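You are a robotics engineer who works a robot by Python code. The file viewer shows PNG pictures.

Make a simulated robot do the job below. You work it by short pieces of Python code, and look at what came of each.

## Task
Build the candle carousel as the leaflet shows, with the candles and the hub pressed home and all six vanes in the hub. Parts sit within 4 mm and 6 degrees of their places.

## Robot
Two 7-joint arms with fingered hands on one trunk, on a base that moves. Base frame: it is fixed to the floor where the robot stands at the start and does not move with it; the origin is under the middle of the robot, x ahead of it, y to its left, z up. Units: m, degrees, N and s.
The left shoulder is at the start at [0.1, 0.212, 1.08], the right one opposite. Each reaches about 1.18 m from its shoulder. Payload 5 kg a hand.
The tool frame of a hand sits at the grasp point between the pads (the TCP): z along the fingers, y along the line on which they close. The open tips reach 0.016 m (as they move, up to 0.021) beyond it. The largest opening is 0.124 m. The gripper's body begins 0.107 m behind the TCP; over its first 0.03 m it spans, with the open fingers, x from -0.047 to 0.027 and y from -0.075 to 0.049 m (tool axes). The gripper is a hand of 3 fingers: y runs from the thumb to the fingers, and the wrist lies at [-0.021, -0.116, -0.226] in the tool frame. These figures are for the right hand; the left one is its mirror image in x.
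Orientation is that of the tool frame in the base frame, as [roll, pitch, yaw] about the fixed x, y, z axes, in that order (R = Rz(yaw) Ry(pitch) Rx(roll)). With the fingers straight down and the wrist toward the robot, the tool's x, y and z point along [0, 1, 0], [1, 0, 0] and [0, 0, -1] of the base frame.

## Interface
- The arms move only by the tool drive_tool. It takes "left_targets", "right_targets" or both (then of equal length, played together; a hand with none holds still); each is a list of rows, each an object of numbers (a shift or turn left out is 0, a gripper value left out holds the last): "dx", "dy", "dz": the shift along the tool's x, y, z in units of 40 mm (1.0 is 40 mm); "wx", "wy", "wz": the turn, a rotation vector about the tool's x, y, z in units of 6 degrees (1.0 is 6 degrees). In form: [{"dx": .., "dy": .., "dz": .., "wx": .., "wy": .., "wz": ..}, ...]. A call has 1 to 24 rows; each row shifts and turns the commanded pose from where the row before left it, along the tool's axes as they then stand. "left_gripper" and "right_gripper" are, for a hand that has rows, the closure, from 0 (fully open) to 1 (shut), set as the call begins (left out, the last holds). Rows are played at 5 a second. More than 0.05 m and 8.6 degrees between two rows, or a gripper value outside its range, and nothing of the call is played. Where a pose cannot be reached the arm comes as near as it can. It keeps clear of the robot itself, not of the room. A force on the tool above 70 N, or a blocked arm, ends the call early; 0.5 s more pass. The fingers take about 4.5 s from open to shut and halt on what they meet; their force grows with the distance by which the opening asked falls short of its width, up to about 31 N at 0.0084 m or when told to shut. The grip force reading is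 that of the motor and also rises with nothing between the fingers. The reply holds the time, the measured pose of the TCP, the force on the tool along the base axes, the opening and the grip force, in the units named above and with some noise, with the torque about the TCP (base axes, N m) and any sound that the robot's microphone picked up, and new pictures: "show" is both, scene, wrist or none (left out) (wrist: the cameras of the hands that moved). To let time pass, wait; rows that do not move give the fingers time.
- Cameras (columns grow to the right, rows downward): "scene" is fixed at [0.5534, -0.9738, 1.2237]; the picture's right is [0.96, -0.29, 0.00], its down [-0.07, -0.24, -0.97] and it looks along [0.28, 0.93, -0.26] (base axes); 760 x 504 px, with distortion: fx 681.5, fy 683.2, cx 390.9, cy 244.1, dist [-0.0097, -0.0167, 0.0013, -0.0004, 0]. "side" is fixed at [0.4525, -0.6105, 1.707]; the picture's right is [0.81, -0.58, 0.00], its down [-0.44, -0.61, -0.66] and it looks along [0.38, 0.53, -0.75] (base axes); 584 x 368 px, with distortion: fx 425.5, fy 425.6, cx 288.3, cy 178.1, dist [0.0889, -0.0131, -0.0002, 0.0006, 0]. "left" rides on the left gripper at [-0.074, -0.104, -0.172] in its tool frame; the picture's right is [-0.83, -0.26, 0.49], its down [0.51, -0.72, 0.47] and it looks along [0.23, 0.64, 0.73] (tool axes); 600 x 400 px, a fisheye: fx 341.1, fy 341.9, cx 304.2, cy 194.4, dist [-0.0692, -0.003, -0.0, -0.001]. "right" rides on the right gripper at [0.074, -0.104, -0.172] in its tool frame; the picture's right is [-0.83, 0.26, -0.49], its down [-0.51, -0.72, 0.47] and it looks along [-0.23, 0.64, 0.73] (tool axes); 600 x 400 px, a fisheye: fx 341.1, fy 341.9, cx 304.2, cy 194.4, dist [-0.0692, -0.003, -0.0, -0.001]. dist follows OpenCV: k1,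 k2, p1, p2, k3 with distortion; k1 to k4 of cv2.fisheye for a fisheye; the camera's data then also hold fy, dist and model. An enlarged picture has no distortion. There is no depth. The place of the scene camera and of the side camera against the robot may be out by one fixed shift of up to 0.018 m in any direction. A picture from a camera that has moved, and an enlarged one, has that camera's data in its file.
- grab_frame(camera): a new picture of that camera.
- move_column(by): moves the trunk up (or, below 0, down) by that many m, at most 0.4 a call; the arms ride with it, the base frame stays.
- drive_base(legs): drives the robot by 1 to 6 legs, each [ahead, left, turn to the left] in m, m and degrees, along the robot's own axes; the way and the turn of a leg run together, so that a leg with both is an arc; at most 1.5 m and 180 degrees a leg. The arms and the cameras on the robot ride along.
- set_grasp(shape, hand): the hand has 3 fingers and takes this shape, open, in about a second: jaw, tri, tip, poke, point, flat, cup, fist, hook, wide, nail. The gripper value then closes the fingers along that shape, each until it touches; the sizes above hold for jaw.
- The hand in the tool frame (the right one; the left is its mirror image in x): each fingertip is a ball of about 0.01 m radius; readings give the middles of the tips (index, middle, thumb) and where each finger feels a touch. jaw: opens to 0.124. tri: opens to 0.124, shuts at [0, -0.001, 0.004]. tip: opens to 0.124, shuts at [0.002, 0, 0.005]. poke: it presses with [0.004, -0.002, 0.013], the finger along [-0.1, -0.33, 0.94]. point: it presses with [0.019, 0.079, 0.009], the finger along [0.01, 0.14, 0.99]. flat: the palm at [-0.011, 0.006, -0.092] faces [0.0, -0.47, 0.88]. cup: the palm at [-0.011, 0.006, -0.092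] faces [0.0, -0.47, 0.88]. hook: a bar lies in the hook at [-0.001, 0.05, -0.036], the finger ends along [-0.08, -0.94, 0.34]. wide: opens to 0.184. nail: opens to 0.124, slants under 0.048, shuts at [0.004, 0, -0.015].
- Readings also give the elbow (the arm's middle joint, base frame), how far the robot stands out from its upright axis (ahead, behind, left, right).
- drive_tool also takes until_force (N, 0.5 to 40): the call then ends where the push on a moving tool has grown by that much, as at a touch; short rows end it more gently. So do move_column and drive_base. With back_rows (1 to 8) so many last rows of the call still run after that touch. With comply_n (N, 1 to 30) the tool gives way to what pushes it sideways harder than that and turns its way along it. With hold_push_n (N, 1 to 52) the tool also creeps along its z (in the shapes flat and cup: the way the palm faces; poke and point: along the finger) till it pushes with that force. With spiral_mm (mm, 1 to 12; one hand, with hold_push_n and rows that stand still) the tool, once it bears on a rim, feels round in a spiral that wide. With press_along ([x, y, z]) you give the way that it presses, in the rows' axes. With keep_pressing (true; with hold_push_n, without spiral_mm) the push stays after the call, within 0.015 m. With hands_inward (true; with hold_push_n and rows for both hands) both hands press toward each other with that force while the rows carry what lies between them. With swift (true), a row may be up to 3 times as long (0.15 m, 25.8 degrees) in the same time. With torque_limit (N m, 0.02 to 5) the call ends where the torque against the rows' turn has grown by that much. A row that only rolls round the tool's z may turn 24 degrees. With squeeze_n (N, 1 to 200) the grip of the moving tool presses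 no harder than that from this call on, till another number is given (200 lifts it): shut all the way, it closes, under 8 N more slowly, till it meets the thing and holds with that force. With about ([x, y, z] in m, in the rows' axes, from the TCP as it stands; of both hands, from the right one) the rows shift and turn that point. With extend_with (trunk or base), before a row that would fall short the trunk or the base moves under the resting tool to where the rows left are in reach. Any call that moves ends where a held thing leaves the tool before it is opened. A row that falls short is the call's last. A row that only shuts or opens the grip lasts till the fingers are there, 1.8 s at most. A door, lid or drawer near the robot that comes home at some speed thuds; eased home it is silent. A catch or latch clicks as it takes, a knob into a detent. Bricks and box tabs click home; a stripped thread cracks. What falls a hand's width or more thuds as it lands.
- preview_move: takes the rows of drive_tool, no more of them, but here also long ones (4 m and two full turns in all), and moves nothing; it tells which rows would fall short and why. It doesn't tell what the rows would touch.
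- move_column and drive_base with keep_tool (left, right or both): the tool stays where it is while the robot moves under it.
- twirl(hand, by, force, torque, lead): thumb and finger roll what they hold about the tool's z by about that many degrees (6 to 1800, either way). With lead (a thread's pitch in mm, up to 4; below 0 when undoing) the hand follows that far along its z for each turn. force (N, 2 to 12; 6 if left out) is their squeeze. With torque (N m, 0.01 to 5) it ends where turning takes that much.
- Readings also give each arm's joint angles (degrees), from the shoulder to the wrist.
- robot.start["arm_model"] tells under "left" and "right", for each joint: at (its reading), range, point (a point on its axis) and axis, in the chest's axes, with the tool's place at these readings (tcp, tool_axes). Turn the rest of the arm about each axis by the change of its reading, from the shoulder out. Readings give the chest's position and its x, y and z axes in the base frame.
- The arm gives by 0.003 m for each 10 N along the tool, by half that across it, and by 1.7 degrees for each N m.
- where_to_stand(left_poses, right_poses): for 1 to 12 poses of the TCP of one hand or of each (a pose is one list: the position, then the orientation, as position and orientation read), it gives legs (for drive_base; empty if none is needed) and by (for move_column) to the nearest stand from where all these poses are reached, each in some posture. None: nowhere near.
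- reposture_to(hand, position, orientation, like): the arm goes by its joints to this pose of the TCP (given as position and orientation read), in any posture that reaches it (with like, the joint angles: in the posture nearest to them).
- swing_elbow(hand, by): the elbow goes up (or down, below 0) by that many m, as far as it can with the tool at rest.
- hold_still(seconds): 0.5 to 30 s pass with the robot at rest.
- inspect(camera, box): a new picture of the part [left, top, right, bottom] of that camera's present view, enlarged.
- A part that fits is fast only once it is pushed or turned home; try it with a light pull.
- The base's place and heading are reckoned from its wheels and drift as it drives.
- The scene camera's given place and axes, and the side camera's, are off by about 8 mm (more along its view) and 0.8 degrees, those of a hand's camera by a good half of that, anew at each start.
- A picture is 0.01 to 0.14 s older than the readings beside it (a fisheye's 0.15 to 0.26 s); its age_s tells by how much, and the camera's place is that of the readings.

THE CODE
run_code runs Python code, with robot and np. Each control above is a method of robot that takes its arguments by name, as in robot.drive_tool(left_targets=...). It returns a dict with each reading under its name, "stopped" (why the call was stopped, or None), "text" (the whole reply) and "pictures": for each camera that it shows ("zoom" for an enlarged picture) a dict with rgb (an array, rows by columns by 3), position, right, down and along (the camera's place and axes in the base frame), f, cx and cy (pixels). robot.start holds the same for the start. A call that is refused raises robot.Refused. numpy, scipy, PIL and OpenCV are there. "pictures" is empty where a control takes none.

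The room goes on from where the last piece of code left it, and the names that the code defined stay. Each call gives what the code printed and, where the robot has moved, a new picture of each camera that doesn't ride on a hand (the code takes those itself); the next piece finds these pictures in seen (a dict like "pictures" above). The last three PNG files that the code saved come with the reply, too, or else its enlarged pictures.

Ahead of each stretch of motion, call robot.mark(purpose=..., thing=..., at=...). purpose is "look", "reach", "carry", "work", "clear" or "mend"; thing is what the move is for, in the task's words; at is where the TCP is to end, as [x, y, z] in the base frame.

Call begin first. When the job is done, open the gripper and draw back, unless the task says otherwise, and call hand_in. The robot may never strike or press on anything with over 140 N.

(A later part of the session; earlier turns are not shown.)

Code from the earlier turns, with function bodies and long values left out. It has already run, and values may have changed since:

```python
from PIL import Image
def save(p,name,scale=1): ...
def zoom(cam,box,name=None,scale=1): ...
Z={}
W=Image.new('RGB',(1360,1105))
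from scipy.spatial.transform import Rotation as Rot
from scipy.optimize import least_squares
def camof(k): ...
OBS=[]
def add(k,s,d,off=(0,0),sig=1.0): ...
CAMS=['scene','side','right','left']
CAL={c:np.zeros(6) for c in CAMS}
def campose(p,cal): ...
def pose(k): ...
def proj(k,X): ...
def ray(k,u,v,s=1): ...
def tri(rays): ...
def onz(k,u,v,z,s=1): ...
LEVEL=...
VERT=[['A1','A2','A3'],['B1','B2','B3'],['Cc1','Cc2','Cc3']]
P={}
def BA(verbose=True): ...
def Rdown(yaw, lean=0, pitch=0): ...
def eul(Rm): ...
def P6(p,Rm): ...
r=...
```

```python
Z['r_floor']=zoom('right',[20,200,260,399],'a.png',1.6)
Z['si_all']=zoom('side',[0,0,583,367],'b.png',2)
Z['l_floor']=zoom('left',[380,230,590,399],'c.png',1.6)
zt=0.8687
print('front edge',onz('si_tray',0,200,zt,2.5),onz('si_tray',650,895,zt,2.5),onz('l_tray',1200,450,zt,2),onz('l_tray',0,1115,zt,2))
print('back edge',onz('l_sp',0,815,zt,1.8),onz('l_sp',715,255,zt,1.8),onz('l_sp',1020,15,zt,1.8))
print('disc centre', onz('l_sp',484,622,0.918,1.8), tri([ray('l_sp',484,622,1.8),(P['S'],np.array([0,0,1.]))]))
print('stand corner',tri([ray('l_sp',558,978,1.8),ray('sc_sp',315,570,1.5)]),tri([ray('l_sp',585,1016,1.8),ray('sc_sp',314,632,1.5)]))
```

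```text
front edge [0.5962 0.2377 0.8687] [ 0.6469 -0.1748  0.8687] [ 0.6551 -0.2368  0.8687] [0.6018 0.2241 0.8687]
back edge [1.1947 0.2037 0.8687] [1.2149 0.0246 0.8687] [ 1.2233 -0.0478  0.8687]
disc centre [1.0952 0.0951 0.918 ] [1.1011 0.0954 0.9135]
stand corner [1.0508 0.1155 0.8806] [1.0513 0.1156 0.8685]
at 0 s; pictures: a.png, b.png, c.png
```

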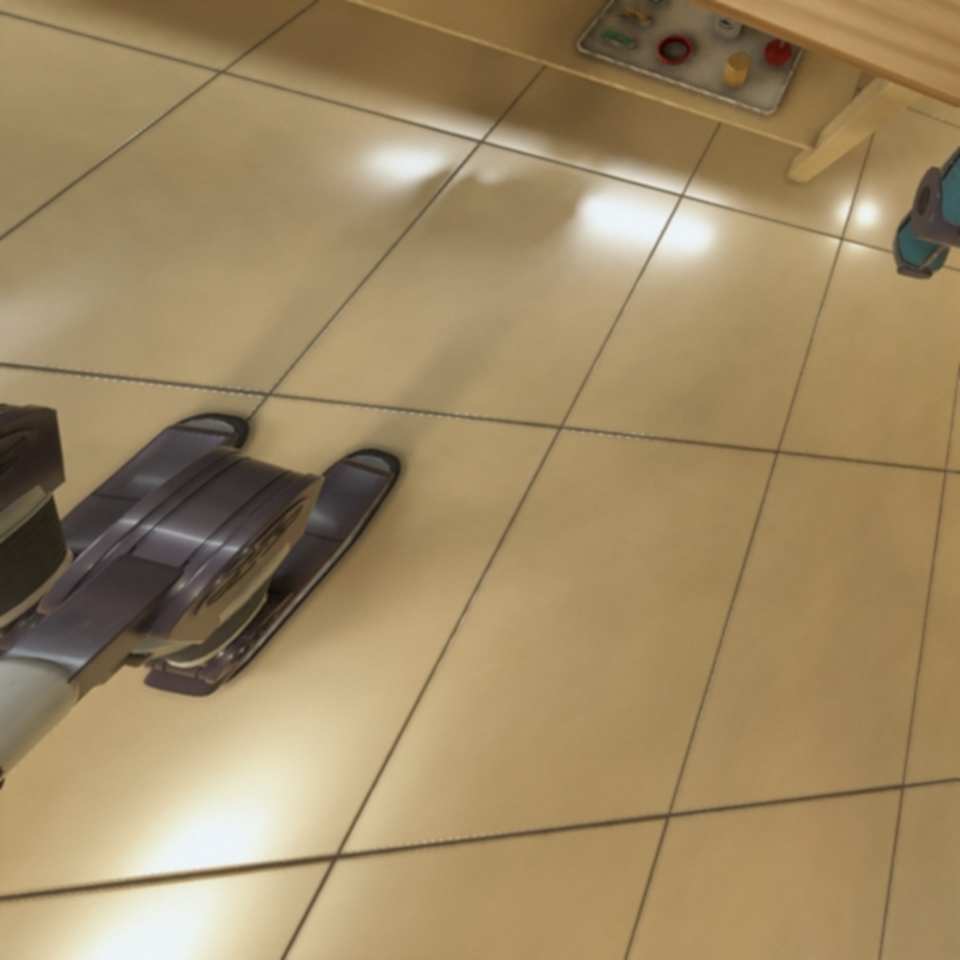

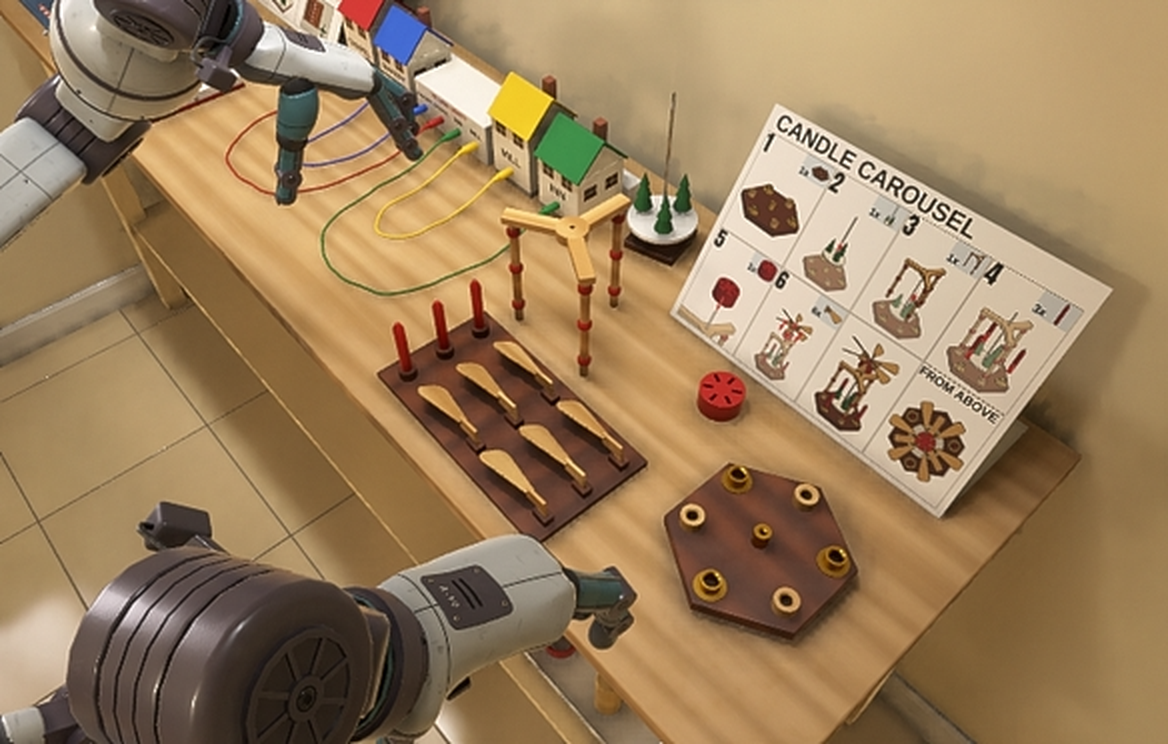

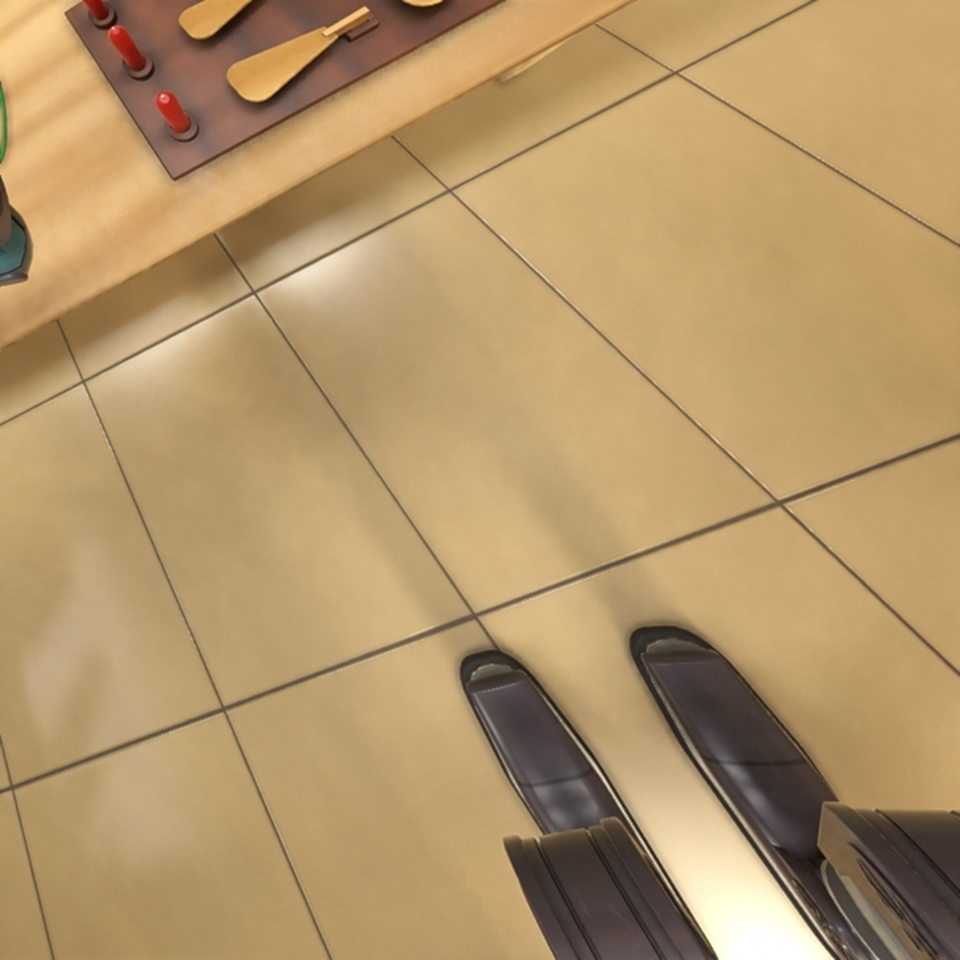

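```python
print('toe',onz('l_floor',655,627,0.0,1.6),onz('r_floor',385,450,0.0,1.6))
print('knee',tri([ray('l_floor',505,838,1.6),ray('r_floor',0,400,1.6)]),tri([ray('l_floor',615,820,1.6),ray('r_floor',55,410,1.6)]),tri([ray('l_floor',825,802,1.6),ray('r_floor',228,447,1.6)]))
print('leg foot',onz('r_floor',795,180,0,1.6))
print('leaflet BR',onz('si_all',941,516,0.8738,2),'TR',onz('si_all',1112,289,1.1294,2),'table corner',onz('si_all',1080,455,zt,2))
AM=robot.start['arm_model']
def fk(h,q,full=False):
    m=AM[h]; Rm=np.eye(3); t=np.zeros(3); pts=[];axs=[]
    for i in range(7):
        a=np.array(m['axis'][i]); a/=np.linalg.norm(a); p=np.array(m['point'][i])
        pts.append(Rm@p+t); axs.append(Rm@a)
        Ri=Rot.from_rotvec(a*np.radians(q[i]-m['at'][i])).as_matrix()
        t=t+Rm@(p-Ri@p); Rm=Rm@Ri
    T=Rm@np.array(m['tcp'])+t; A=Rm@np.array(m['tool_axes']).T
    return (T,A,np.array(pts),np.array(axs)) if full else (T,A)
CH=np.array(robot.start['chest axes']).T; CP=np.array(robot.start['chest position'])
for h in AM:
    T,A,pts,ax=fk(h,AM[h]['at'],True); print(h,CH@T+CP,(CH@A).round(2)); print(pts@CH.T+CP)
def ik(h,p,Rm,cp,q0,ch=CH,w=0.02):
    lo,hi=np.array(AM[h]['range']).T
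    pl=ch.T@(np.array(p)-cp); Rl=ch.T@Rm
    def f(q):
        T,A=fk(h,q); return np.concatenate([(T-pl)*100,Rot.from_matrix(Rl.T@A).as_rotvec()*30,w*((q-(lo+hi)/2)/((hi-lo)/2))**3*5])
    s=least_squares(f,np.clip(q0,lo+.1,hi-.1),bounds=(lo,hi),max_nfev=60)
    T,A,pts,ax=fk(h,s.x,True)
    return s.x,np.linalg.norm(T-pl),np.degrees(np.linalg.norm(Rot.from_matrix(Rl.T@A).as_rotvec())),pts@ch.T+cp
for h,sh in (('left',[0.24,-0.2,0]),('right',[0.24,-0.2,0]),('right',[0.24,0.05,0])):
    cp=CP+sh; print(h,sh)
    for nm,p,ys in [('sp',[1.101,0.095,1.08],(-20,0)),('base',[0.876,-0.353,1.10],(-20,0)),('tray',[0.70,-0.06,0.91],(5,)),('tray',[0.82,-0.18,0.91],(5,)),('cand',[0.684,0.07,0.96],(5,)),('vane',[0.876,-0.353,1.18],(0,-30,-60,-90,-120,-150,-180)),('vane',[0.876,-0.353,1.18],(30,60,90,120,150,180))]:
        q=np.array(AM[h]['at'])
        for y in ys:
            q,e,er,pts=ik(h,p,Rdown(y),cp,q); print('  ',nm,y,q.round(0),round(e*1000,1),round(er,1),'elbow',pts[3].round(2))
```

```text
toe [ 0.1119 -0.1096  0.    ] [ 0.1178 -0.101   0.    ]
knee [0.1673 0.1472 0.3705] [0.1998 0.0624 0.4533] [ 0.2029 -0.0693  0.4588]
leg foot [ 0.7187 -0.4907  0.    ]
leaflet BR [ 1.0697 -0.4385  0.8738] TR [ 1.2119 -0.4222  1.1294] table corner [ 1.2715 -0.4763  0.8687]
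left [0.6959 0.1414 1.1414] [[-0.  1. -0.]
 [ 1.  0. -0.]
 [-0. -0. -1.]]
[[0.1007 0.1278 1.0787]
 [0.1007 0.2116 1.0787]
 [0.2127 0.3011 1.0722]
 [0.4915 0.4898 1.0813]
 [0.5421 0.3934 1.1783]
 [0.5801 0.1628 1.3669]
 [0.6132 0.1628 1.323 ]]
right [ 0.5343 -0.4207  1.1649] [[ 0.  1.  0.]
 [ 1.  0.  0.]
 [ 0. -0. -1.]]
[[ 0.1007 -0.1281  1.0787]
 [ 0.1007 -0.2118  1.0787]
 [ 0.0892 -0.3515  1.1099]
 [ 0.0909 -0.6748  1.2041]
 [ 0.2048 -0.6193  1.2762]
 [ 0.4186 -0.4421  1.3904]
 [ 0.4517 -0.4421  1.3465]]
left [0.24, -0.2, 0]
   sp -20 [115.  44. -42.  88.  68. -93.  12.] 0.0 0.0 elbow [0.7  0.33 1.03]
   sp 0 [131.  51. -68.  92.  70. -86.  38.] 0.0 0.0 elbow [0.67 0.36 1.12]
   base -20 [144.  19. -76. 110.  77. -91.  71.] 0.0 0.0 elbow [0.78 0.14 1.22]
   base 0 [150.  16. -83. 109.  79. -97.  91.] 0.0 0.0 elbow [0.77 0.11 1.27]
   tray 5 [ 112.   47.  -59.  144.   71. -115.   89.] 57.6 9.3 elbow [0.68 0.34 1.01]
   tray 5 [137.  37. -92. 137.  63. -96. 103.] 0.0 0.0 elbow [0.74 0.27 1.15]
   cand 5 [  88.   70.  -20.  144.   82. -108.   64.] 55.3 8.9 elbow [0.5  0.46 0.99]
   vane 0 [ 155.   15.  -79.  102.   83. -100.   86.] 0.0 0.0 elbow [0.75 0.1  1.31]
   vane -30 [145.  19. -70. 104.  83. -91.  57.] 0.0 0.0 elbow [0.77 0.13 1.24]
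   vane -60 [139.  20. -63. 100.  92. -84.  25.] 0.0 0.0 elbow [0.79 0.14 1.19]
   vane -90 [135.  17. -60.  92. 107. -85.  -8.] 0.0 0.0 elbow [0.8  0.12 1.17]
   vane -120 [136.  13. -62.  81. 122. -93. -39.] 0.0 0.0 elbow [0.8  0.09 1.18]
   vane -150 [ 141.    7.  -69.   70.  135. -106.  -68.] 0.0 0.0 elbow [0.8  0.04 1.21]
   vane -180 [ 156.    2.  -94.   62.  153. -115. -107.] 0.0 0.0 elbow [ 0.76 -0.01  1.31]
   vane 30 [ 163.    9.  -89.   96.   93. -109.  112.] 0.0 0.0 elbow [0.73 0.05 1.36]
   vane 60 [ 169.    1.  -99.   86.  108. -115.  135.] 0.0 0.0 elbow [ 0.7  -0.01  1.4 ]
   vane 90 [ 170.   -1. -105.   80.  124. -115.  160.] 23.5 5.6 elbow [ 0.69 -0.03  1.4 ]
   vane 120 [ 170.   -5. -117.   68.  142. -115.  172.] 50.3 10.1 elbow [ 0.69 -0.07  1.39]
   vane 150 [ 170.  -14. -140.   53.  164. -115.  172.] 108.2 19.2 elbow [ 0.69 -0.13  1.37]
   vane 180 [ 170.  -13. -146.   51.  164. -115.  172.] 143.7 42.3 elbow [ 0.7  -0.12  1.37]
right [0.24, -0.2, 0]
   sp -20 [ -37.  147.   90.  108. -115.   66.  -82.] 225.0 31.3 elbow [ 0.74 -0.64  1.2 ]
   sp 0 [ -38.  147.   90.  107. -115.   58.  -98.] 207.8 27.3 elbow [ 0.75 -0.64  1.19]
   base -20 [ -0. 134.  63. 125. -90.  83. -88.] 0.0 0.0 elbow [ 0.57 -0.73  1.36]
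   base 0 [  -1.  129.   64.  125.  -90.   73. -108.] 0.0 0.0 elbow [ 0.55 -0.76  1.33]
   tray 5 [ -42.  147.   90.  144. -116.   84.  -73.] 78.9 12.4 elbow [ 0.75 -0.64  1.16]
   tray 5 [ -31.  147.   76.  135. -115.   81.  -79.] 0.0 0.0 elbow [ 0.73 -0.64  1.23]
   cand 5 [ -35.  147.   90.  141. -111.   70.  -73.] 161.1 23.0 elbow [ 0.74 -0.64  1.21]
   vane 0 [   4.  131.   67.  118.  -82.   77. -114.] 0.0 0.0 elbow [ 0.54 -0.75  1.35]
   vane -30 [  6. 139.  64. 117. -82.  91. -85.] 0.0 0.0 elbow [ 0.55 -0.7   1.4 ]
   vane -60 [  5. 147.  62. 111. -75. 104. -59.] 0.0 0.0 elbow [ 0.58 -0.65  1.42]
   vane -90 [ -1. 147.  65. 106. -66. 115. -32.] 17.3 4.4 elbow [ 0.61 -0.65  1.4 ]
   vane -120 [ -1. 147.  61. 102. -51. 115.  -5.] 33.3 8.9 elbow [ 0.61 -0.65  1.4 ]
   vane -150 [ -5. 147.  62.  95. -36. 115.  26.] 31.5 8.3 elbow [ 0.63 -0.65  1.38]
   vane -180 [-11. 147.  66.  87. -26. 115.  55.] 10.2 2.5 elbow [ 0.66 -0.64  1.35]
   vane 30 [  -5.  125.   74.  115.  -73.   69. -149.] 0.0 0.0 elbow [ 0.55 -0.79  1.3 ]
   vane 60 [ -61.  139.  147.  109.  -83.  104. -172.] 2.0 0.5 elbow [ 0.72 -0.71  1.06]
   vane 90 [ -59.  146.  147.  107.  -71.  111. -172.] 71.7 17.9 elbow [ 0.75 -0.66  1.07]
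   vane 120 [ -59.  147.  147.  107.  -53.  115. -172.] 130.3 35.1 elbow [ 0.75 -0.66  1.07]
   vane 150 [ -62.  147.  147.  106.  -31.  115. -172.] 188.5 51.2 elbow [ 0.75 -0.66  1.05]
   vane 180 [ -66.  147.  147.  105.   -2.  115. -172.] 243.0 64.4 elbow [ 0.75 -0.66  1.02]
right [0.24, 0.05, 0]
   sp -20 [ -35.  147.   90.  100. -111.   83.  -93.] 75.1 11.9 elbow [ 0.74 -0.39  1.22]
   sp 0 [ -35.  147.   90.   98. -108.   74. -112.] 54.9 8.5 elbow [ 0.74 -0.39  1.21]
   base -20 [  31.  116.   25.  121.  -91.   73. -117.] 0.0 0.0 elbow [ 0.4  -0.58  1.3 ]
   base 0 [  31.  110.   27.  119.  -85.   68. -141.] 0.0 0.0 elbow [ 0.39 -0.61  1.25]
   tray 5 [ -32.  129.   82.  144. -103.   85.  -91.] 54.2 8.7 elbow [ 0.65 -0.51  1.2 ]
   tray 5 [   6.  119.   32.  141. -114.   56. -103.] 0.0 0.0 elbow [ 0.49 -0.57  1.28]
   cand 5 [-29. 147.  90. 144. -99.  89. -74.] 25.1 4.1 elbow [ 0.72 -0.39  1.26]
   vane 0 [  28.  112.   37.  112.  -79.   74. -144.] 0.0 0.0 elbow [ 0.4  -0.6   1.27]
   vane -30 [  30.  122.   32.  115.  -86.   81. -111.] 0.0 0.0 elbow [ 0.4  -0.56  1.34]
   vane -60 [ 25. 131.  32. 112. -84.  93. -83.] 0.0 0.0 elbow [ 0.43 -0.51  1.39]
   vane -90 [ 20. 138.  32. 106. -75. 105. -58.] 0.0 0.0 elbow [ 0.48 -0.47  1.42]
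   vane -120 [ 15. 143.  31.  97. -62. 114. -34.] 0.0 0.0 elbow [ 0.52 -0.43  1.43]
   vane -150 [ 14. 147.  24.  90. -46. 115. -11.] 8.8 2.5 elbow [ 0.53 -0.41  1.44]
   vane -180 [ 12. 147.  20.  84. -29. 115.  15.] 10.7 2.9 elbow [ 0.54 -0.41  1.44]
   vane 30 [ -63.  112.  147.  106.  -85.  101. -172.] 0.6 0.1 elbow [ 0.54 -0.6   1.08]
   vane 60 [ -60.  119.  147.  104.  -75.  108. -172.] 73.2 18.2 elbow [ 0.59 -0.57  1.08]
   vane 90 [ -58.  127.  147.  101.  -59.  115. -172.] 144.0 33.1 elbow [ 0.64 -0.53  1.09]
   vane 120 [ -59.  132.  147.  100.  -38.  115. -172.] 213.3 45.7 elbow [ 0.68 -0.5   1.08]
   vane 150 [ -64.  142.  147.   96.   -5.  115. -172.] 255.0 56.5 elbow [ 0.73 -0.44  1.04]
   vane 180 [ -66.  147.  147.   95.   32.  115. -172.] 242.4 65.0 elbow [ 0.75 -0.41  1.02]
at 0 s; pictures: none, as the robot has not moved
```

```python
import time
def Rz(a): return Rot.from_euler('z',a,degrees=True).as_matrix()
def ikf(h,p,Rm,cp,ch,q0,it=40):
    lo,hi=np.array(AM[h]['range']).T; mid=(lo+hi)/2; hw=(hi-lo)/2
    pl=ch.T@(np.array(p)-cp); Rl=ch.T@Rm; q=np.array(q0,float)
    for i in range(it):
        T,A,pts,ax=fk(h,q,True)
        e=np.concatenate([pl-T,0.3*Rot.from_matrix(Rl@A.T).as_rotvec()])
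        J=np.concatenate([np.cross(ax,T-pts).T,0.3*ax.T])
        Ji=J.T@np.linalg.inv(J@J.T+1e-4*np.eye(6))
        g=-((q-mid)/hw)**7*0.3*(i<it-8)
        dq=np.degrees(Ji@e+(np.eye(7)-Ji@J)@g); dq*=min(1,15/(abs(dq).max()+1e-9))
        q=q+dq
    T,A,pts,ax=fk(h,q,True)
    return q,np.linalg.norm(T-pl),np.minimum(q-lo,hi-q),pts@ch.T+cp
keys=[('sp',[1.101,0.095,1.12],Rdown(-20)),('spB',[0.876,-0.353,1.10],Rdown(-6)),('fr36',[0.853,-0.32,1.13],Rdown(36.5)),('fr-83',[0.915,-0.35,1.13],Rdown(-83.5)),('frp-83',[0.935,0.026,1.045],Rdown(-83.5)),
('K1',[0.684,0.071,0.96],Rdown(-93)),('K2',[0.739,0.077,0.96],Rdown(-33)),('K3',[0.794,0.082,0.96],Rdown(26)),('C2',[0.922,-0.415,0.97],Rdown(26)),('C3',[0.80,-0.362,0.97],Rdown(-93)),
('V1',[0.696,-0.06,0.91],Rdown(5)),('V4',[0.708,-0.18,0.91],Rdown(5)),('h66',[0.855,-0.343,1.19],Rdown(66.5)),('h6',[0.873,-0.33,1.19],Rdown(6.5)),('h-53',[0.895,-0.34,1.19],Rdown(-53.5)),('h-113',[0.9,-0.363,1.19],Rdown(-113.5))]
t=time.time()
for st in ([0.03,-0.17,-25],[0.0,-0.22,-30],[0.05,-0.1,-20]):
    ch=Rz(st[2])@CH; cp=Rz(st[2])@CP+[st[0],st[1],0]; print(st)
    q,e,m,pts=ikf('right',robot.start['right_position'],Rdown(0),cp,ch,AM['right']['at']); print('  right',q.round(0),round(e*1000,1),m.min().round(0),pts[3].round(2))
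    for nm,p,Rm in keys:
        q,e,m,pts=ikf('left',p,Rm,cp,ch,AM['left']['at']); print('  ',nm,q.round(0),round(e*1000,1),m.min().round(0),m.argmin()+1,pts[3].round(2),np.linalg.norm(pts[5]-pts[1]).round(3))
print(time.time()-t)
```

```text
[0.03, -0.17, -25]
  right [  -3.  138.   79.  124.  -77.   69. -122.] 0.0 9.0 [ 0.13 -0.78  1.37]
   sp [129.  58. -51.  55.  68. -87.  -5.] 0.0 28.0 6 [0.63 0.22 1.11] 0.851
   spB [142.  42. -82.  95.  68. -95.  68.] 0.0 20.0 6 [0.66 0.09 1.19] 0.675
   fr36 [ 159.   35. -103.   91.   81. -110.  107.] 0.0 5.0 6 [0.63 0.05 1.3 ] 0.698
   fr-83 [131.  38. -60.  71.  98. -88. -23.] 0.0 27.0 6 [0.68 0.06 1.13] 0.793
   frp-83 [119.  69. -53.  75. 109. -94. -48.] 0.0 21.0 6 [0.57 0.29 1.07] 0.775
   K1 [ 99. 104. -54. 116. 130. -74. -57.] 0.0 28.0 4 [0.35 0.44 1.14] 0.552
   K2 [ 93. 110. -50. 125.  96. -54.  13.] 0.0 19.0 4 [0.31 0.44 1.18] 0.489
   K3 [ 95.  92. -44. 125.  62. -96.  80.] 0.0 19.0 4 [0.43 0.41 1.1 ] 0.487
   C2 [142.  28. -99.  82.  67. -98. 101.] 0.0 17.0 6 [ 0.68 -0.02  1.19] 0.743
   C3 [113.  46. -56.  96.  96. -80. -20.] 0.0 35.0 6 [0.66 0.12 1.01] 0.667
   V1 [102.  85. -55. 141.  60. -94.  82.] 0.0 3.0 4 [0.48 0.38 1.07] 0.373
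   V4 [131.  67. -86. 136.  60. -99.  95.] 0.0 8.0 4 [0.59 0.27 1.1 ] 0.412
   h66 [ 168.   21. -118.   71.  100. -117.  126.] 0.0 -2.0 6 [ 0.59 -0.05  1.37] 0.79
   h6 [ 153.   39.  -87.   89.   73. -103.   75.] 0.0 12.0 6 [0.65 0.08 1.26] 0.708
   h-53 [137.  41. -63.  81.  85. -89.  11.] 0.0 26.0 6 [0.67 0.09 1.16] 0.748
   h-113 [ 141.   29.  -68.   51.  116. -101.  -54.] 0.0 14.0 6 [ 0.68 -0.01  1.2 ] 0.862
[0.0, -0.22, -30]
  right [ -10.  150.   86.  118.  -81.   70. -118.] 0.0 -3.0 [ 0.15 -0.79  1.37]
   sp [131.  61. -45.  43.  62. -87. -16.] 0.0 28.0 6 [0.62 0.14 1.13] 0.883
   spB [140.  53. -79.  97.  67. -96.  63.] 0.0 19.0 6 [0.64 0.07 1.16] 0.663
   fr36 [ 159.   47. -102.   94.   76. -112.  103.] 0.0 3.0 6 [0.62 0.04 1.26] 0.682
   fr-83 [131.  48. -60.  70. 100. -90. -28.] 0.0 25.0 6 [0.66 0.03 1.12] 0.794
   frp-83 [118.  75. -52.  67. 109. -98. -55.] 0.0 17.0 6 [0.55 0.23 1.08] 0.808
   K1 [112. 110. -67. 109. 131. -80. -64.] 0.0 33.0 5 [0.31 0.37 1.13] 0.595
   K2 [103. 117. -62. 119. 101. -54.   2.] 0.0 25.0 4 [0.27 0.38 1.17] 0.532
   K3 [ 86. 108. -44. 121.  68. -80.  77.] 0.0 23.0 4 [0.36 0.35 1.18] 0.518
   C2 [140.  41. -97.  86.  64. -99.  97.] 0.0 16.0 6 [ 0.66 -0.03  1.17] 0.722
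   C3 [109.  56. -51.  97.  99. -81. -25.] 0.0 34.0 6 [0.63 0.1  1.01] 0.665
   V1 [ 86. 104. -46. 139.  63. -77.  79.] 0.0 5.0 4 [0.38 0.35 1.16] 0.392
   V4 [111.  81. -64. 136.  58. -97.  85.] 0.0 8.0 4 [0.52 0.26 1.06] 0.41
   h66 [ 169.   32. -118.   76.   94. -119.  123.] 0.0 -4.0 6 [ 0.59 -0.05  1.35] 0.771
   h6 [ 152.   50.  -84.   91.   70. -105.   69.] 0.0 10.0 6 [0.63 0.06 1.23] 0.696
   h-53 [136.  51. -61.  81.  86. -90.   7.] 0.0 25.0 6 [0.64 0.06 1.15] 0.747
   h-113 [ 142.   39.  -71.   51.  117. -104.  -58.] 0.0 11.0 6 [ 0.65 -0.04  1.2 ] 0.862
[0.05, -0.1, -20]
  right [  11.  126.   63.  126.  -74.   67. -131.] 0.0 18.0 [ 0.09 -0.73  1.35]
   sp [130.  51. -55.  60.  68. -86.   4.] 0.0 29.0 6 [0.64 0.28 1.12] 0.832
   spB [143.  28. -84.  88.  69. -94.  71.] 0.0 21.0 6 [0.68 0.1  1.21] 0.712
   fr36 [ 159.   20. -104.   82.   85. -107.  109.] 0.0 8.0 6 [0.63 0.05 1.32] 0.74
   fr-83 [131.  25. -60.  65.  95. -87. -21.] 0.0 28.0 6 [0.69 0.08 1.14] 0.814
   frp-83 [120.  60. -56.  79. 107. -91. -41.] 0.0 24.0 6 [0.6  0.35 1.07] 0.755
   K1 [ 76.  89. -25. 120. 121. -75. -42.] 0.0 24.0 4 [0.42 0.5  1.08] 0.52
   K2 [ 87.  93. -36. 129.  84. -67.  27.] 0.0 15.0 4 [0.4  0.51 1.1 ] 0.459
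   K3 [ 128.   77.  -77.  127.   62. -103.   88.] 0.0 12.0 6 [0.51 0.45 1.09] 0.476
   C2 [141.  13. -99.  71.  69. -97. 101.] 0.0 18.0 6 [ 0.67 -0.02  1.19] 0.79
   C3 [116.  32. -60.  91.  92. -79. -17.] 0.0 36.0 6 [0.69 0.14 1.02] 0.695
   V1 [130.  67. -85. 140.  61. -98.  94.] 0.0 4.0 4 [0.57 0.39 1.1 ] 0.383
   V4 [139.  49. -96. 132.  63. -98. 105.] 0.0 12.0 4 [0.64 0.27 1.15] 0.444
   h66 [ 165.    6. -117.   60.  104. -116.  124.] 0.0 -1.0 6 [ 0.58 -0.05  1.37] 0.834
   h6 [ 153.   25.  -88.   82.   75. -101.   78.] 0.0 14.0 6 [0.65 0.09 1.28] 0.743
   h-53 [137.  28. -63.  76.  82. -87.  14.] 0.0 28.0 6 [0.69 0.1  1.18] 0.771
   h-113 [ 141.   15.  -65.   42.  112. -100.  -55.] 0.0 15.0 6 [ 0.67 -0.    1.21] 0.885
0.4817659854888916
at 0 s; pictures: none, as the robot has not moved
```

```python
ST={'r':robot.start}
def cur(h='left',r=None):
    r=r or ST['r']; return np.array(r[h+'_position']),Rot.from_euler('xyz',r[h+'_orientation'],degrees=True).as_matrix()
def row(p0,R0,p1,R1):
    d=R0.T@(np.array(p1)-p0)/0.04; w=np.degrees(Rot.from_matrix(R0.T@R1).as_rotvec())/6
    return dict(zip(('dx','dy','dz','wx','wy','wz'),[float(a) for a in (*d,*w)]))
p0,R0_=cur()
for x in (0.95,1.0,1.05):
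    r=robot.preview_move(left_targets=[row(p0,R0_,[x,0.095,1.10],Rdown(-20))]); print(x,r['text'])
def Ry(a): return Rot.from_euler('y',a,degrees=True).as_matrix()
for pitch,cx in ((18,0.04),(30,0.08)):
  for st in ([0.08,-0.12,-18],):
    ch=Rz(st[2])@Ry(pitch); cp=Rz(st[2])@np.array([cx,0,1.24])+[st[0],st[1],0]; print(pitch,st)
    q,e,m,pts=ikf('right',robot.start['right_position'],Rdown(0),cp,ch,AM['right']['at']); print('  right',q.round(0),round(e*1000,1),m.min().round(0),pts[3].round(2))
    for nm,p,Rm in keys:
        q,e,m,pts=ikf('left',p,Rm,cp,ch,AM['left']['at']); print('  ',nm,q.round(0),round(e*1000,1),m.min().round(0),m.argmin()+1,pts[3].round(2),np.linalg.norm(pts[5]-pts[1]).round(3))
```

```text
0.95 every row is in reach
left fingertips at the last pose, as now bent (base frame): [[1.014, 0.062, 1.096], [1.023, 0.086, 1.095], [0.883, 0.12, 1.098]]
1.0 every row is in reach
left fingertips at the last pose, as now bent (base frame): [[1.064, 0.062, 1.096], [1.073, 0.086, 1.095], [0.933, 0.12, 1.098]]
1.05 every row is in reach
left fingertips at the last pose, as now bent (base frame): [[1.114, 0.062, 1.096], [1.123, 0.086, 1.095], [0.983, 0.12, 1.098]]
18 [0.08, -0.12, -18]
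  right [ -11.  125.   47.  138.  -94.   55. -116.] 0.0 6.0 [ 0.11 -0.75  1.48]
   sp [ 98.  53. -57.  66.  69. -74.   6.] 0.0 41.0 6 [0.61 0.31 1.2 ] 0.811
   spB [115.  28. -89.  93.  60. -86.  77.] 0.0 29.0 6 [0.68 0.11 1.29] 0.686
   fr36 [ 134.   19. -112.   89.   82.  -97.  118.] 0.0 18.0 6 [0.64 0.05 1.42] 0.708
   fr-83 [102.  27. -62.  71.  91. -77. -24.] 0.0 38.0 6 [0.68 0.1  1.2 ] 0.789
   frp-83 [ 86.  58. -51.  81. 102. -82. -47.] 0.0 33.0 6 [0.57 0.36 1.15] 0.747
   K1 [ 55.  86. -41. 119. 113. -62. -51.] 0.0 25.0 4 [0.4  0.5  1.21] 0.526
   K2 [ 64.  90. -53. 129.  67. -52.  31.] 0.0 15.0 4 [0.38 0.51 1.23] 0.464
   K3 [ 88.  75. -75. 126.  47. -93.  94.] 0.0 18.0 4 [0.48 0.45 1.19] 0.482
   C2 [109.  11. -97.  70.  58. -93. 104.] 0.0 22.0 6 [ 0.67 -0.03  1.24] 0.794
   C3 [ 87.  31. -64.  90.  86. -70. -23.] 0.0 45.0 6 [0.65 0.15 1.1 ] 0.7
   V1 [ 87.  65. -82. 137.  39. -92.  94.] 0.0 7.0 4 [0.54 0.39 1.15] 0.406
   V4 [101.  48. -96. 129.  44. -94. 106.] 0.0 15.0 4 [0.63 0.27 1.19] 0.464
   h66 [ 140.    6. -122.   70.  104. -106.  134.] 0.0 9.0 6 [ 0.6  -0.04  1.47] 0.795
   h6 [129.  27. -97.  91.  72. -90.  87.] 0.0 25.0 6 [0.65 0.11 1.39] 0.699
   h-53 [108.  31. -67.  84.  77. -77.  16.] 0.0 38.0 6 [0.67 0.14 1.25] 0.73
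   h-113 [110.  19. -67.  54. 109. -91. -56.] 0.0 24.0 6 [0.68 0.04 1.27] 0.851
30 [0.08, -0.12, -18]
  right [   5.  124.   47.  143.  -92.   56. -114.] 0.0 1.0 [ 0.12 -0.76  1.48]
   sp [107.  57. -54.  74.  69. -76.  10.] 0.0 39.0 6 [0.63 0.33 1.19] 0.777
   spB [128.  30. -89.  99.  61. -88.  81.] 0.0 27.0 6 [0.71 0.12 1.29] 0.65
   fr36 [ 146.   22. -109.   95.   82. -100.  122.] 0.0 15.0 6 [0.68 0.06 1.42] 0.674
   fr-83 [112.  30. -61.  80.  90. -78. -18.] 0.0 37.0 6 [0.71 0.12 1.19] 0.752
   frp-83 [ 93.  62. -47.  88. 103. -82. -44.] 0.0 33.0 6 [0.59 0.37 1.14] 0.712
   K1 [ 65.  93. -42. 124. 117. -57. -53.] 0.0 20.0 4 [0.41 0.5  1.25] 0.494
   K2 [ 71.  96. -50. 133.  67. -48.  34.] 0.0 11.0 4 [0.39 0.51 1.26] 0.431
   K3 [ 94.  78. -68. 131.  47. -94.  95.] 0.0 13.0 4 [0.5  0.45 1.19] 0.445
   C2 [ 124.   14. -100.   79.   60.  -94.  109.] 0.0 21.0 6 [ 0.71 -0.02  1.25] 0.758
   C3 [ 97.  33. -62.  97.  84. -71. -18.] 0.0 44.0 6 [0.68 0.16 1.08] 0.662
   V1 [ 96.  67. -80. 142.  38. -94.  96.] 0.0 2.0 4 [0.56 0.39 1.15] 0.368
   V4 [114.  49. -98. 134.  44. -96. 109.] 0.0 10.0 4 [0.67 0.26 1.19] 0.426
   h66 [ 154.   10. -119.   78.  104. -107.  139.] 0.0 8.0 6 [ 0.64 -0.03  1.48] 0.762
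   h6 [140.  29. -95.  97.  71. -94.  90.] 0.0 21.0 6 [0.69 0.11 1.38] 0.664
   h-53 [119.  34. -66.  91.  77. -79.  21.] 0.0 36.0 6 [0.71 0.15 1.24] 0.694
   h-113 [121.  23. -65.  65. 109. -90. -50.] 0.0 25.0 6 [0.72 0.06 1.25] 0.815
at 0 s; pictures: scene, side
```

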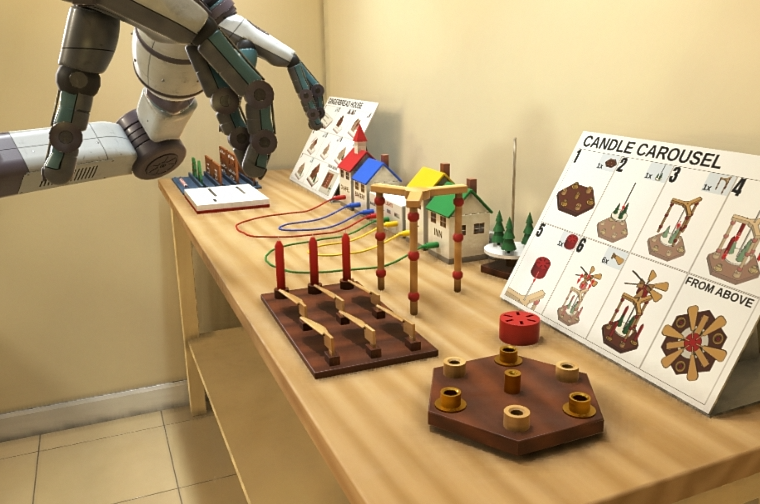

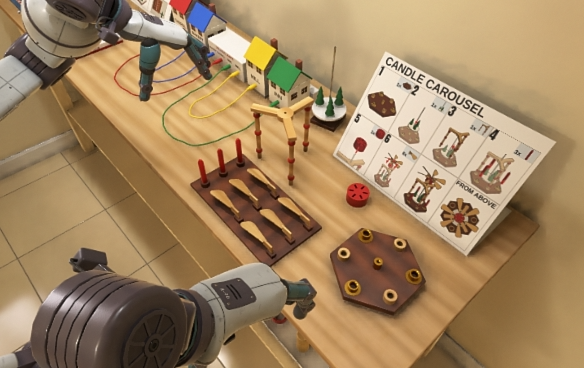

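```python
def upd(r,pr=True,h='left'):
    ST['r']=r
    if pr:
        print('t',r['time'],'stopped:',r['stopped'],'pos',r[h+'_position'],'ori',r[h+'_orientation'],'F',r[h+'_force'],'M',r[h+'_moment'],'gap',r[h+'_finger_gap'],'grip',r[h+'_grip_force'])
        std=('time','_position','_orientation','_force','_moment','_finger_gap','_shape','_fingertips','_joint angles','_elbow','trunk travel','robot x','stands out','chest ')
        for l in r['text'].split('\n'):
            k=l.split(':')[0]
            if not any(k.endswith(s) or k.startswith(s) for s in std): print('   >',l)
    return r
robot.mark(purpose='reach',thing='spindle with turntable',at=[1.101,0.095,1.08])
r=upd(robot.move_column(by=0.13,keep_tool='both')); print(r['text'])
```

```text
t 2.8 stopped: None pos [0.6948, 0.1414, 1.1429] ori [180.0, 0.0, 90.0] F [0.2, -0.3, -0.2] M [0.0, 0.0, -0.03] gap 0.1235 grip 0.0
time: 2.8
left_position: [0.6948, 0.1414, 1.1429]
left_orientation: [180.0, 0.0, 90.0]
left_force: [0.2, -0.3, -0.2]
left_moment: [0.0, 0.0, -0.03]
left_finger_gap: 0.1235
left_grip_force: 0.0
left_shape: jaw
left_fingertips: [[-0.0086, 0.0715, 0.0044], [0.0161, 0.0726, 0.0047], [0.0, -0.0726, 0.002]]
left_joint angles: [107.1, 43.2, -51.7, 119.0, 59.4, -105.2, 59.6]
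left_elbow: [0.4433, 0.5192, 1.144]
right_position: [0.5351, -0.42, 1.1648]
right_orientation: [179.9, 0.1, 90.0]
right_force: [0.4, -0.6, 0.3]
right_moment: [0.0, 0.02, 0.0]
right_finger_gap: 0.1238
right_grip_force: 0.1
right_shape: jaw
right_fingertips: [[0.0088, 0.0707, 0.0038], [-0.0162, 0.0726, 0.0049], [-0.0003, -0.0725, 0.0025]]
right_joint angles: [52.4, 79.9, 12.3, 130.5, -99.0, 94.5, -142.2]
right_elbow: [0.1422, -0.6852, 1.1443]
trunk travel left (down, up): [-0.398, 0.165]
robot x, y, heading: [0.0018, 0.0008, -0.1]
stands out: [0.791, 0.272, 0.611, 0.773]
chest position: [0.0618, -0.0001, 1.2114]
chest axes: [[0.8669, 0.0, -0.4986], [0.0, 1.0, -0.0001], [0.4986, 0.0, 0.8669]]
at 3 s; pictures: scene, side
```

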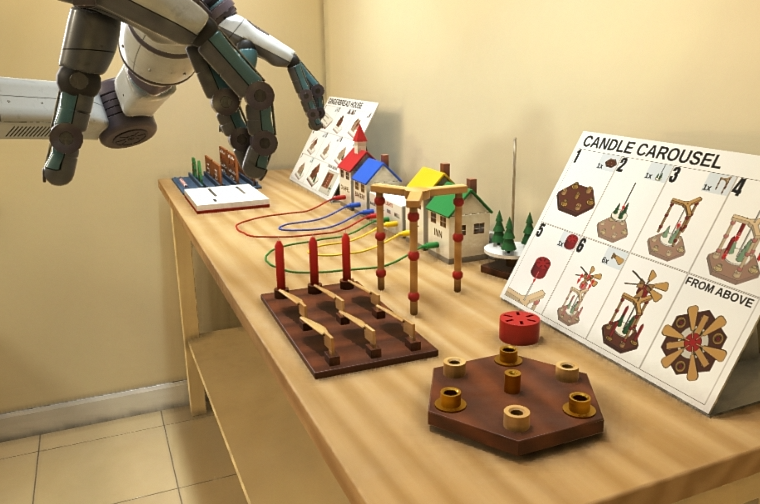

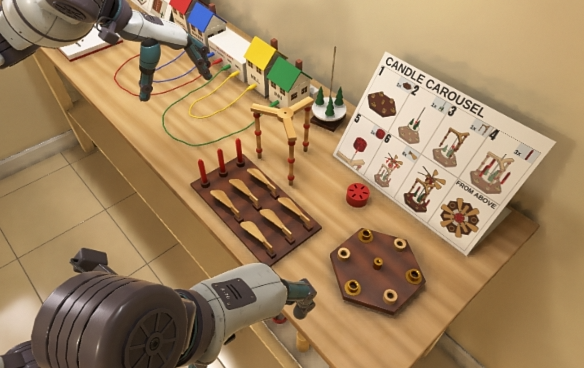

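```python
CH=np.array(ST['r']['chest axes']).T; CP=np.array(ST['r']['chest position'])
for st in ([0.05,-0.12,-18],[0.04,-0.13,-20],[0.06,-0.08,-15],[0.03,-0.15,-22]):
    ch=Rz(st[2])@CH; cp=Rz(st[2])@CP+[st[0],st[1],0]; print(st)
    q,e,m,pts=ikf('right',robot.start['right_position'],Rdown(0),cp,ch,ST['r']['right_joint angles']); print('  right',q.round(0),round(e*1000,1),m.min().round(0),pts[3].round(2))
    out=[]
    for nm,p,Rm in keys+[('now',cur()[0],cur()[1])]:
        q,e,m,pts=ikf('left',p,Rm,cp,ch,AM['left']['at']); out.append(f"{nm}:{m.min():.0f}(J{m.argmin()+1},{np.linalg.norm(pts[5]-pts[1]):.2f})")
    print('  ',' '.join(out))
```

```text
[0.05, -0.12, -18]
  right [ 129.   59.  -69.  135.  -98.   87. -121.] 0.0 9.0 [ 0.2  -0.8   1.26]
   sp:38(J6,0.83) spB:27(J6,0.70) fr36:15(J6,0.72) fr-83:35(J6,0.80) frp-83:30(J6,0.76) K1:26(J4,0.54) K2:17(J4,0.47) K3:19(J4,0.49) C2:21(J6,0.80) C3:42(J6,0.71) V1:7(J4,0.41) V4:15(J4,0.46) h66:6(J6,0.81) h6:22(J6,0.71) h-53:35(J6,0.75) h-113:21(J6,0.87) now:11(J4,0.44)
[0.04, -0.13, -20]
  right [ 130.   54.  -72.  133.  -99.   87. -120.] 0.0 11.0 [ 0.2  -0.81  1.27]
   sp:38(J6,0.83) spB:27(J6,0.69) fr36:15(J6,0.71) fr-83:34(J6,0.80) frp-83:30(J6,0.77) K1:27(J4,0.54) K2:18(J4,0.48) K3:20(J4,0.49) C2:21(J6,0.79) C3:42(J6,0.70) V1:7(J4,0.41) V4:15(J4,0.46) h66:6(J6,0.80) h6:21(J6,0.71) h-53:35(J6,0.74) h-113:21(J6,0.86) now:12(J4,0.44)
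[0.06, -0.08, -15]
  right [ 123.   67.  -62.  136.  -97.   88. -127.] 0.0 8.0 [ 0.18 -0.77  1.23]
   sp:38(J6,0.82) spB:28(J6,0.72) fr36:16(J6,0.75) fr-83:36(J6,0.82) frp-83:32(J6,0.76) K1:25(J4,0.53) K2:16(J4,0.47) K3:19(J6,0.49) C2:21(J6,0.83) C3:43(J6,0.73) V1:9(J4,0.42) V4:19(J4,0.49) h66:6(J6,0.84) h6:22(J6,0.74) h-53:36(J6,0.77) h-113:21(J6,0.88) now:10(J4,0.43)
[0.03, -0.15, -22]
  right [ 132.   49.  -74.  132. -100.   86. -118.] 0.0 12.0 [ 0.2  -0.81  1.28]
   sp:38(J6,0.84) spB:27(J6,0.68) fr36:14(J6,0.70) fr-83:34(J6,0.80) frp-83:29(J6,0.77) K1:29(J4,0.56) K2:19(J4,0.49) K3:20(J4,0.50) C2:21(J6,0.78) C3:41(J6,0.70) V1:7(J4,0.41) V4:14(J4,0.45) h66:6(J6,0.79) h6:21(J6,0.70) h-53:35(J6,0.74) h-113:20(J6,0.86) now:14(J4,0.45)
at 3 s; pictures: none, as the robot has not moved
```

```python
# arc leg: chord is turned by half the heading change
v=Rz(10)@np.array([0.04,-0.13,0])
r=upd(robot.drive_base(legs=[[float(v[0]),float(v[1]),-20]],keep_tool='both')); print(r['text'])
Z['r_base2']=zoom('right',[190,90,305,190],'a.png',2)
Z['l_fr2']=zoom('left',[255,15,475,215],'b.png',2)
Z['l_tray2']=zoom('left',[380,115,600,340])
Z['r_tray2']=zoom('right',[5,15,180,180])
```

```text
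t 10.2 stopped: None pos [0.6957, 0.1402, 1.1435] ori [-180.0, 0.0, 89.7] F [0.0, 0.3, 0.1] M [0.04, -0.02, -0.04] gap 0.1235 grip 0.0
time: 10.2
left_position: [0.6957, 0.1402, 1.1435]
left_orientation: [-180.0, 0.0, 89.7]
left_force: [0.0, 0.3, 0.1]
left_moment: [0.04, -0.02, -0.04]
left_finger_gap: 0.1235
left_grip_force: 0.0
left_shape: jaw
left_fingertips: [[-0.0086, 0.0715, 0.0044], [0.0161, 0.0726, 0.0047], [0.0, -0.0726, 0.002]]
left_joint angles: [93.2, 98.8, -40.9, 131.7, 77.8, -82.8, 55.1]
left_elbow: [0.3196, 0.503, 1.2535]
right_position: [0.5317, -0.4204, 1.1666]
right_orientation: [179.9, 0.1, 89.8]
right_force: [-0.9, 0.4, -0.1]
right_moment: [-0.01, -0.03, -0.02]
right_finger_gap: 0.1238
right_grip_force: 0.0
right_shape: jaw
right_fingertips: [[0.0088, 0.0707, 0.0038], [-0.0162, 0.0726, 0.0049], [-0.0003, -0.0725, 0.0025]]
right_joint angles: [100.6, 40.0, -37.0, 133.6, -109.7, 111.4, -126.9]
right_elbow: [0.2836, -0.7571, 1.1071]
trunk travel left (down, up): [-0.398, 0.165]
robot x, y, heading: [0.0375, -0.1256, -20.4]
stands out: [0.663, 0.272, 0.774, 0.596]
chest position: [0.0953, -0.1483, 1.2146]
chest axes: [[0.8141, -0.3008, -0.4967], [0.3467, 0.938, 0.0002], [0.4658, -0.1724, 0.8679]]
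at 10 s; pictures: scene, side, a.png, b.png
```

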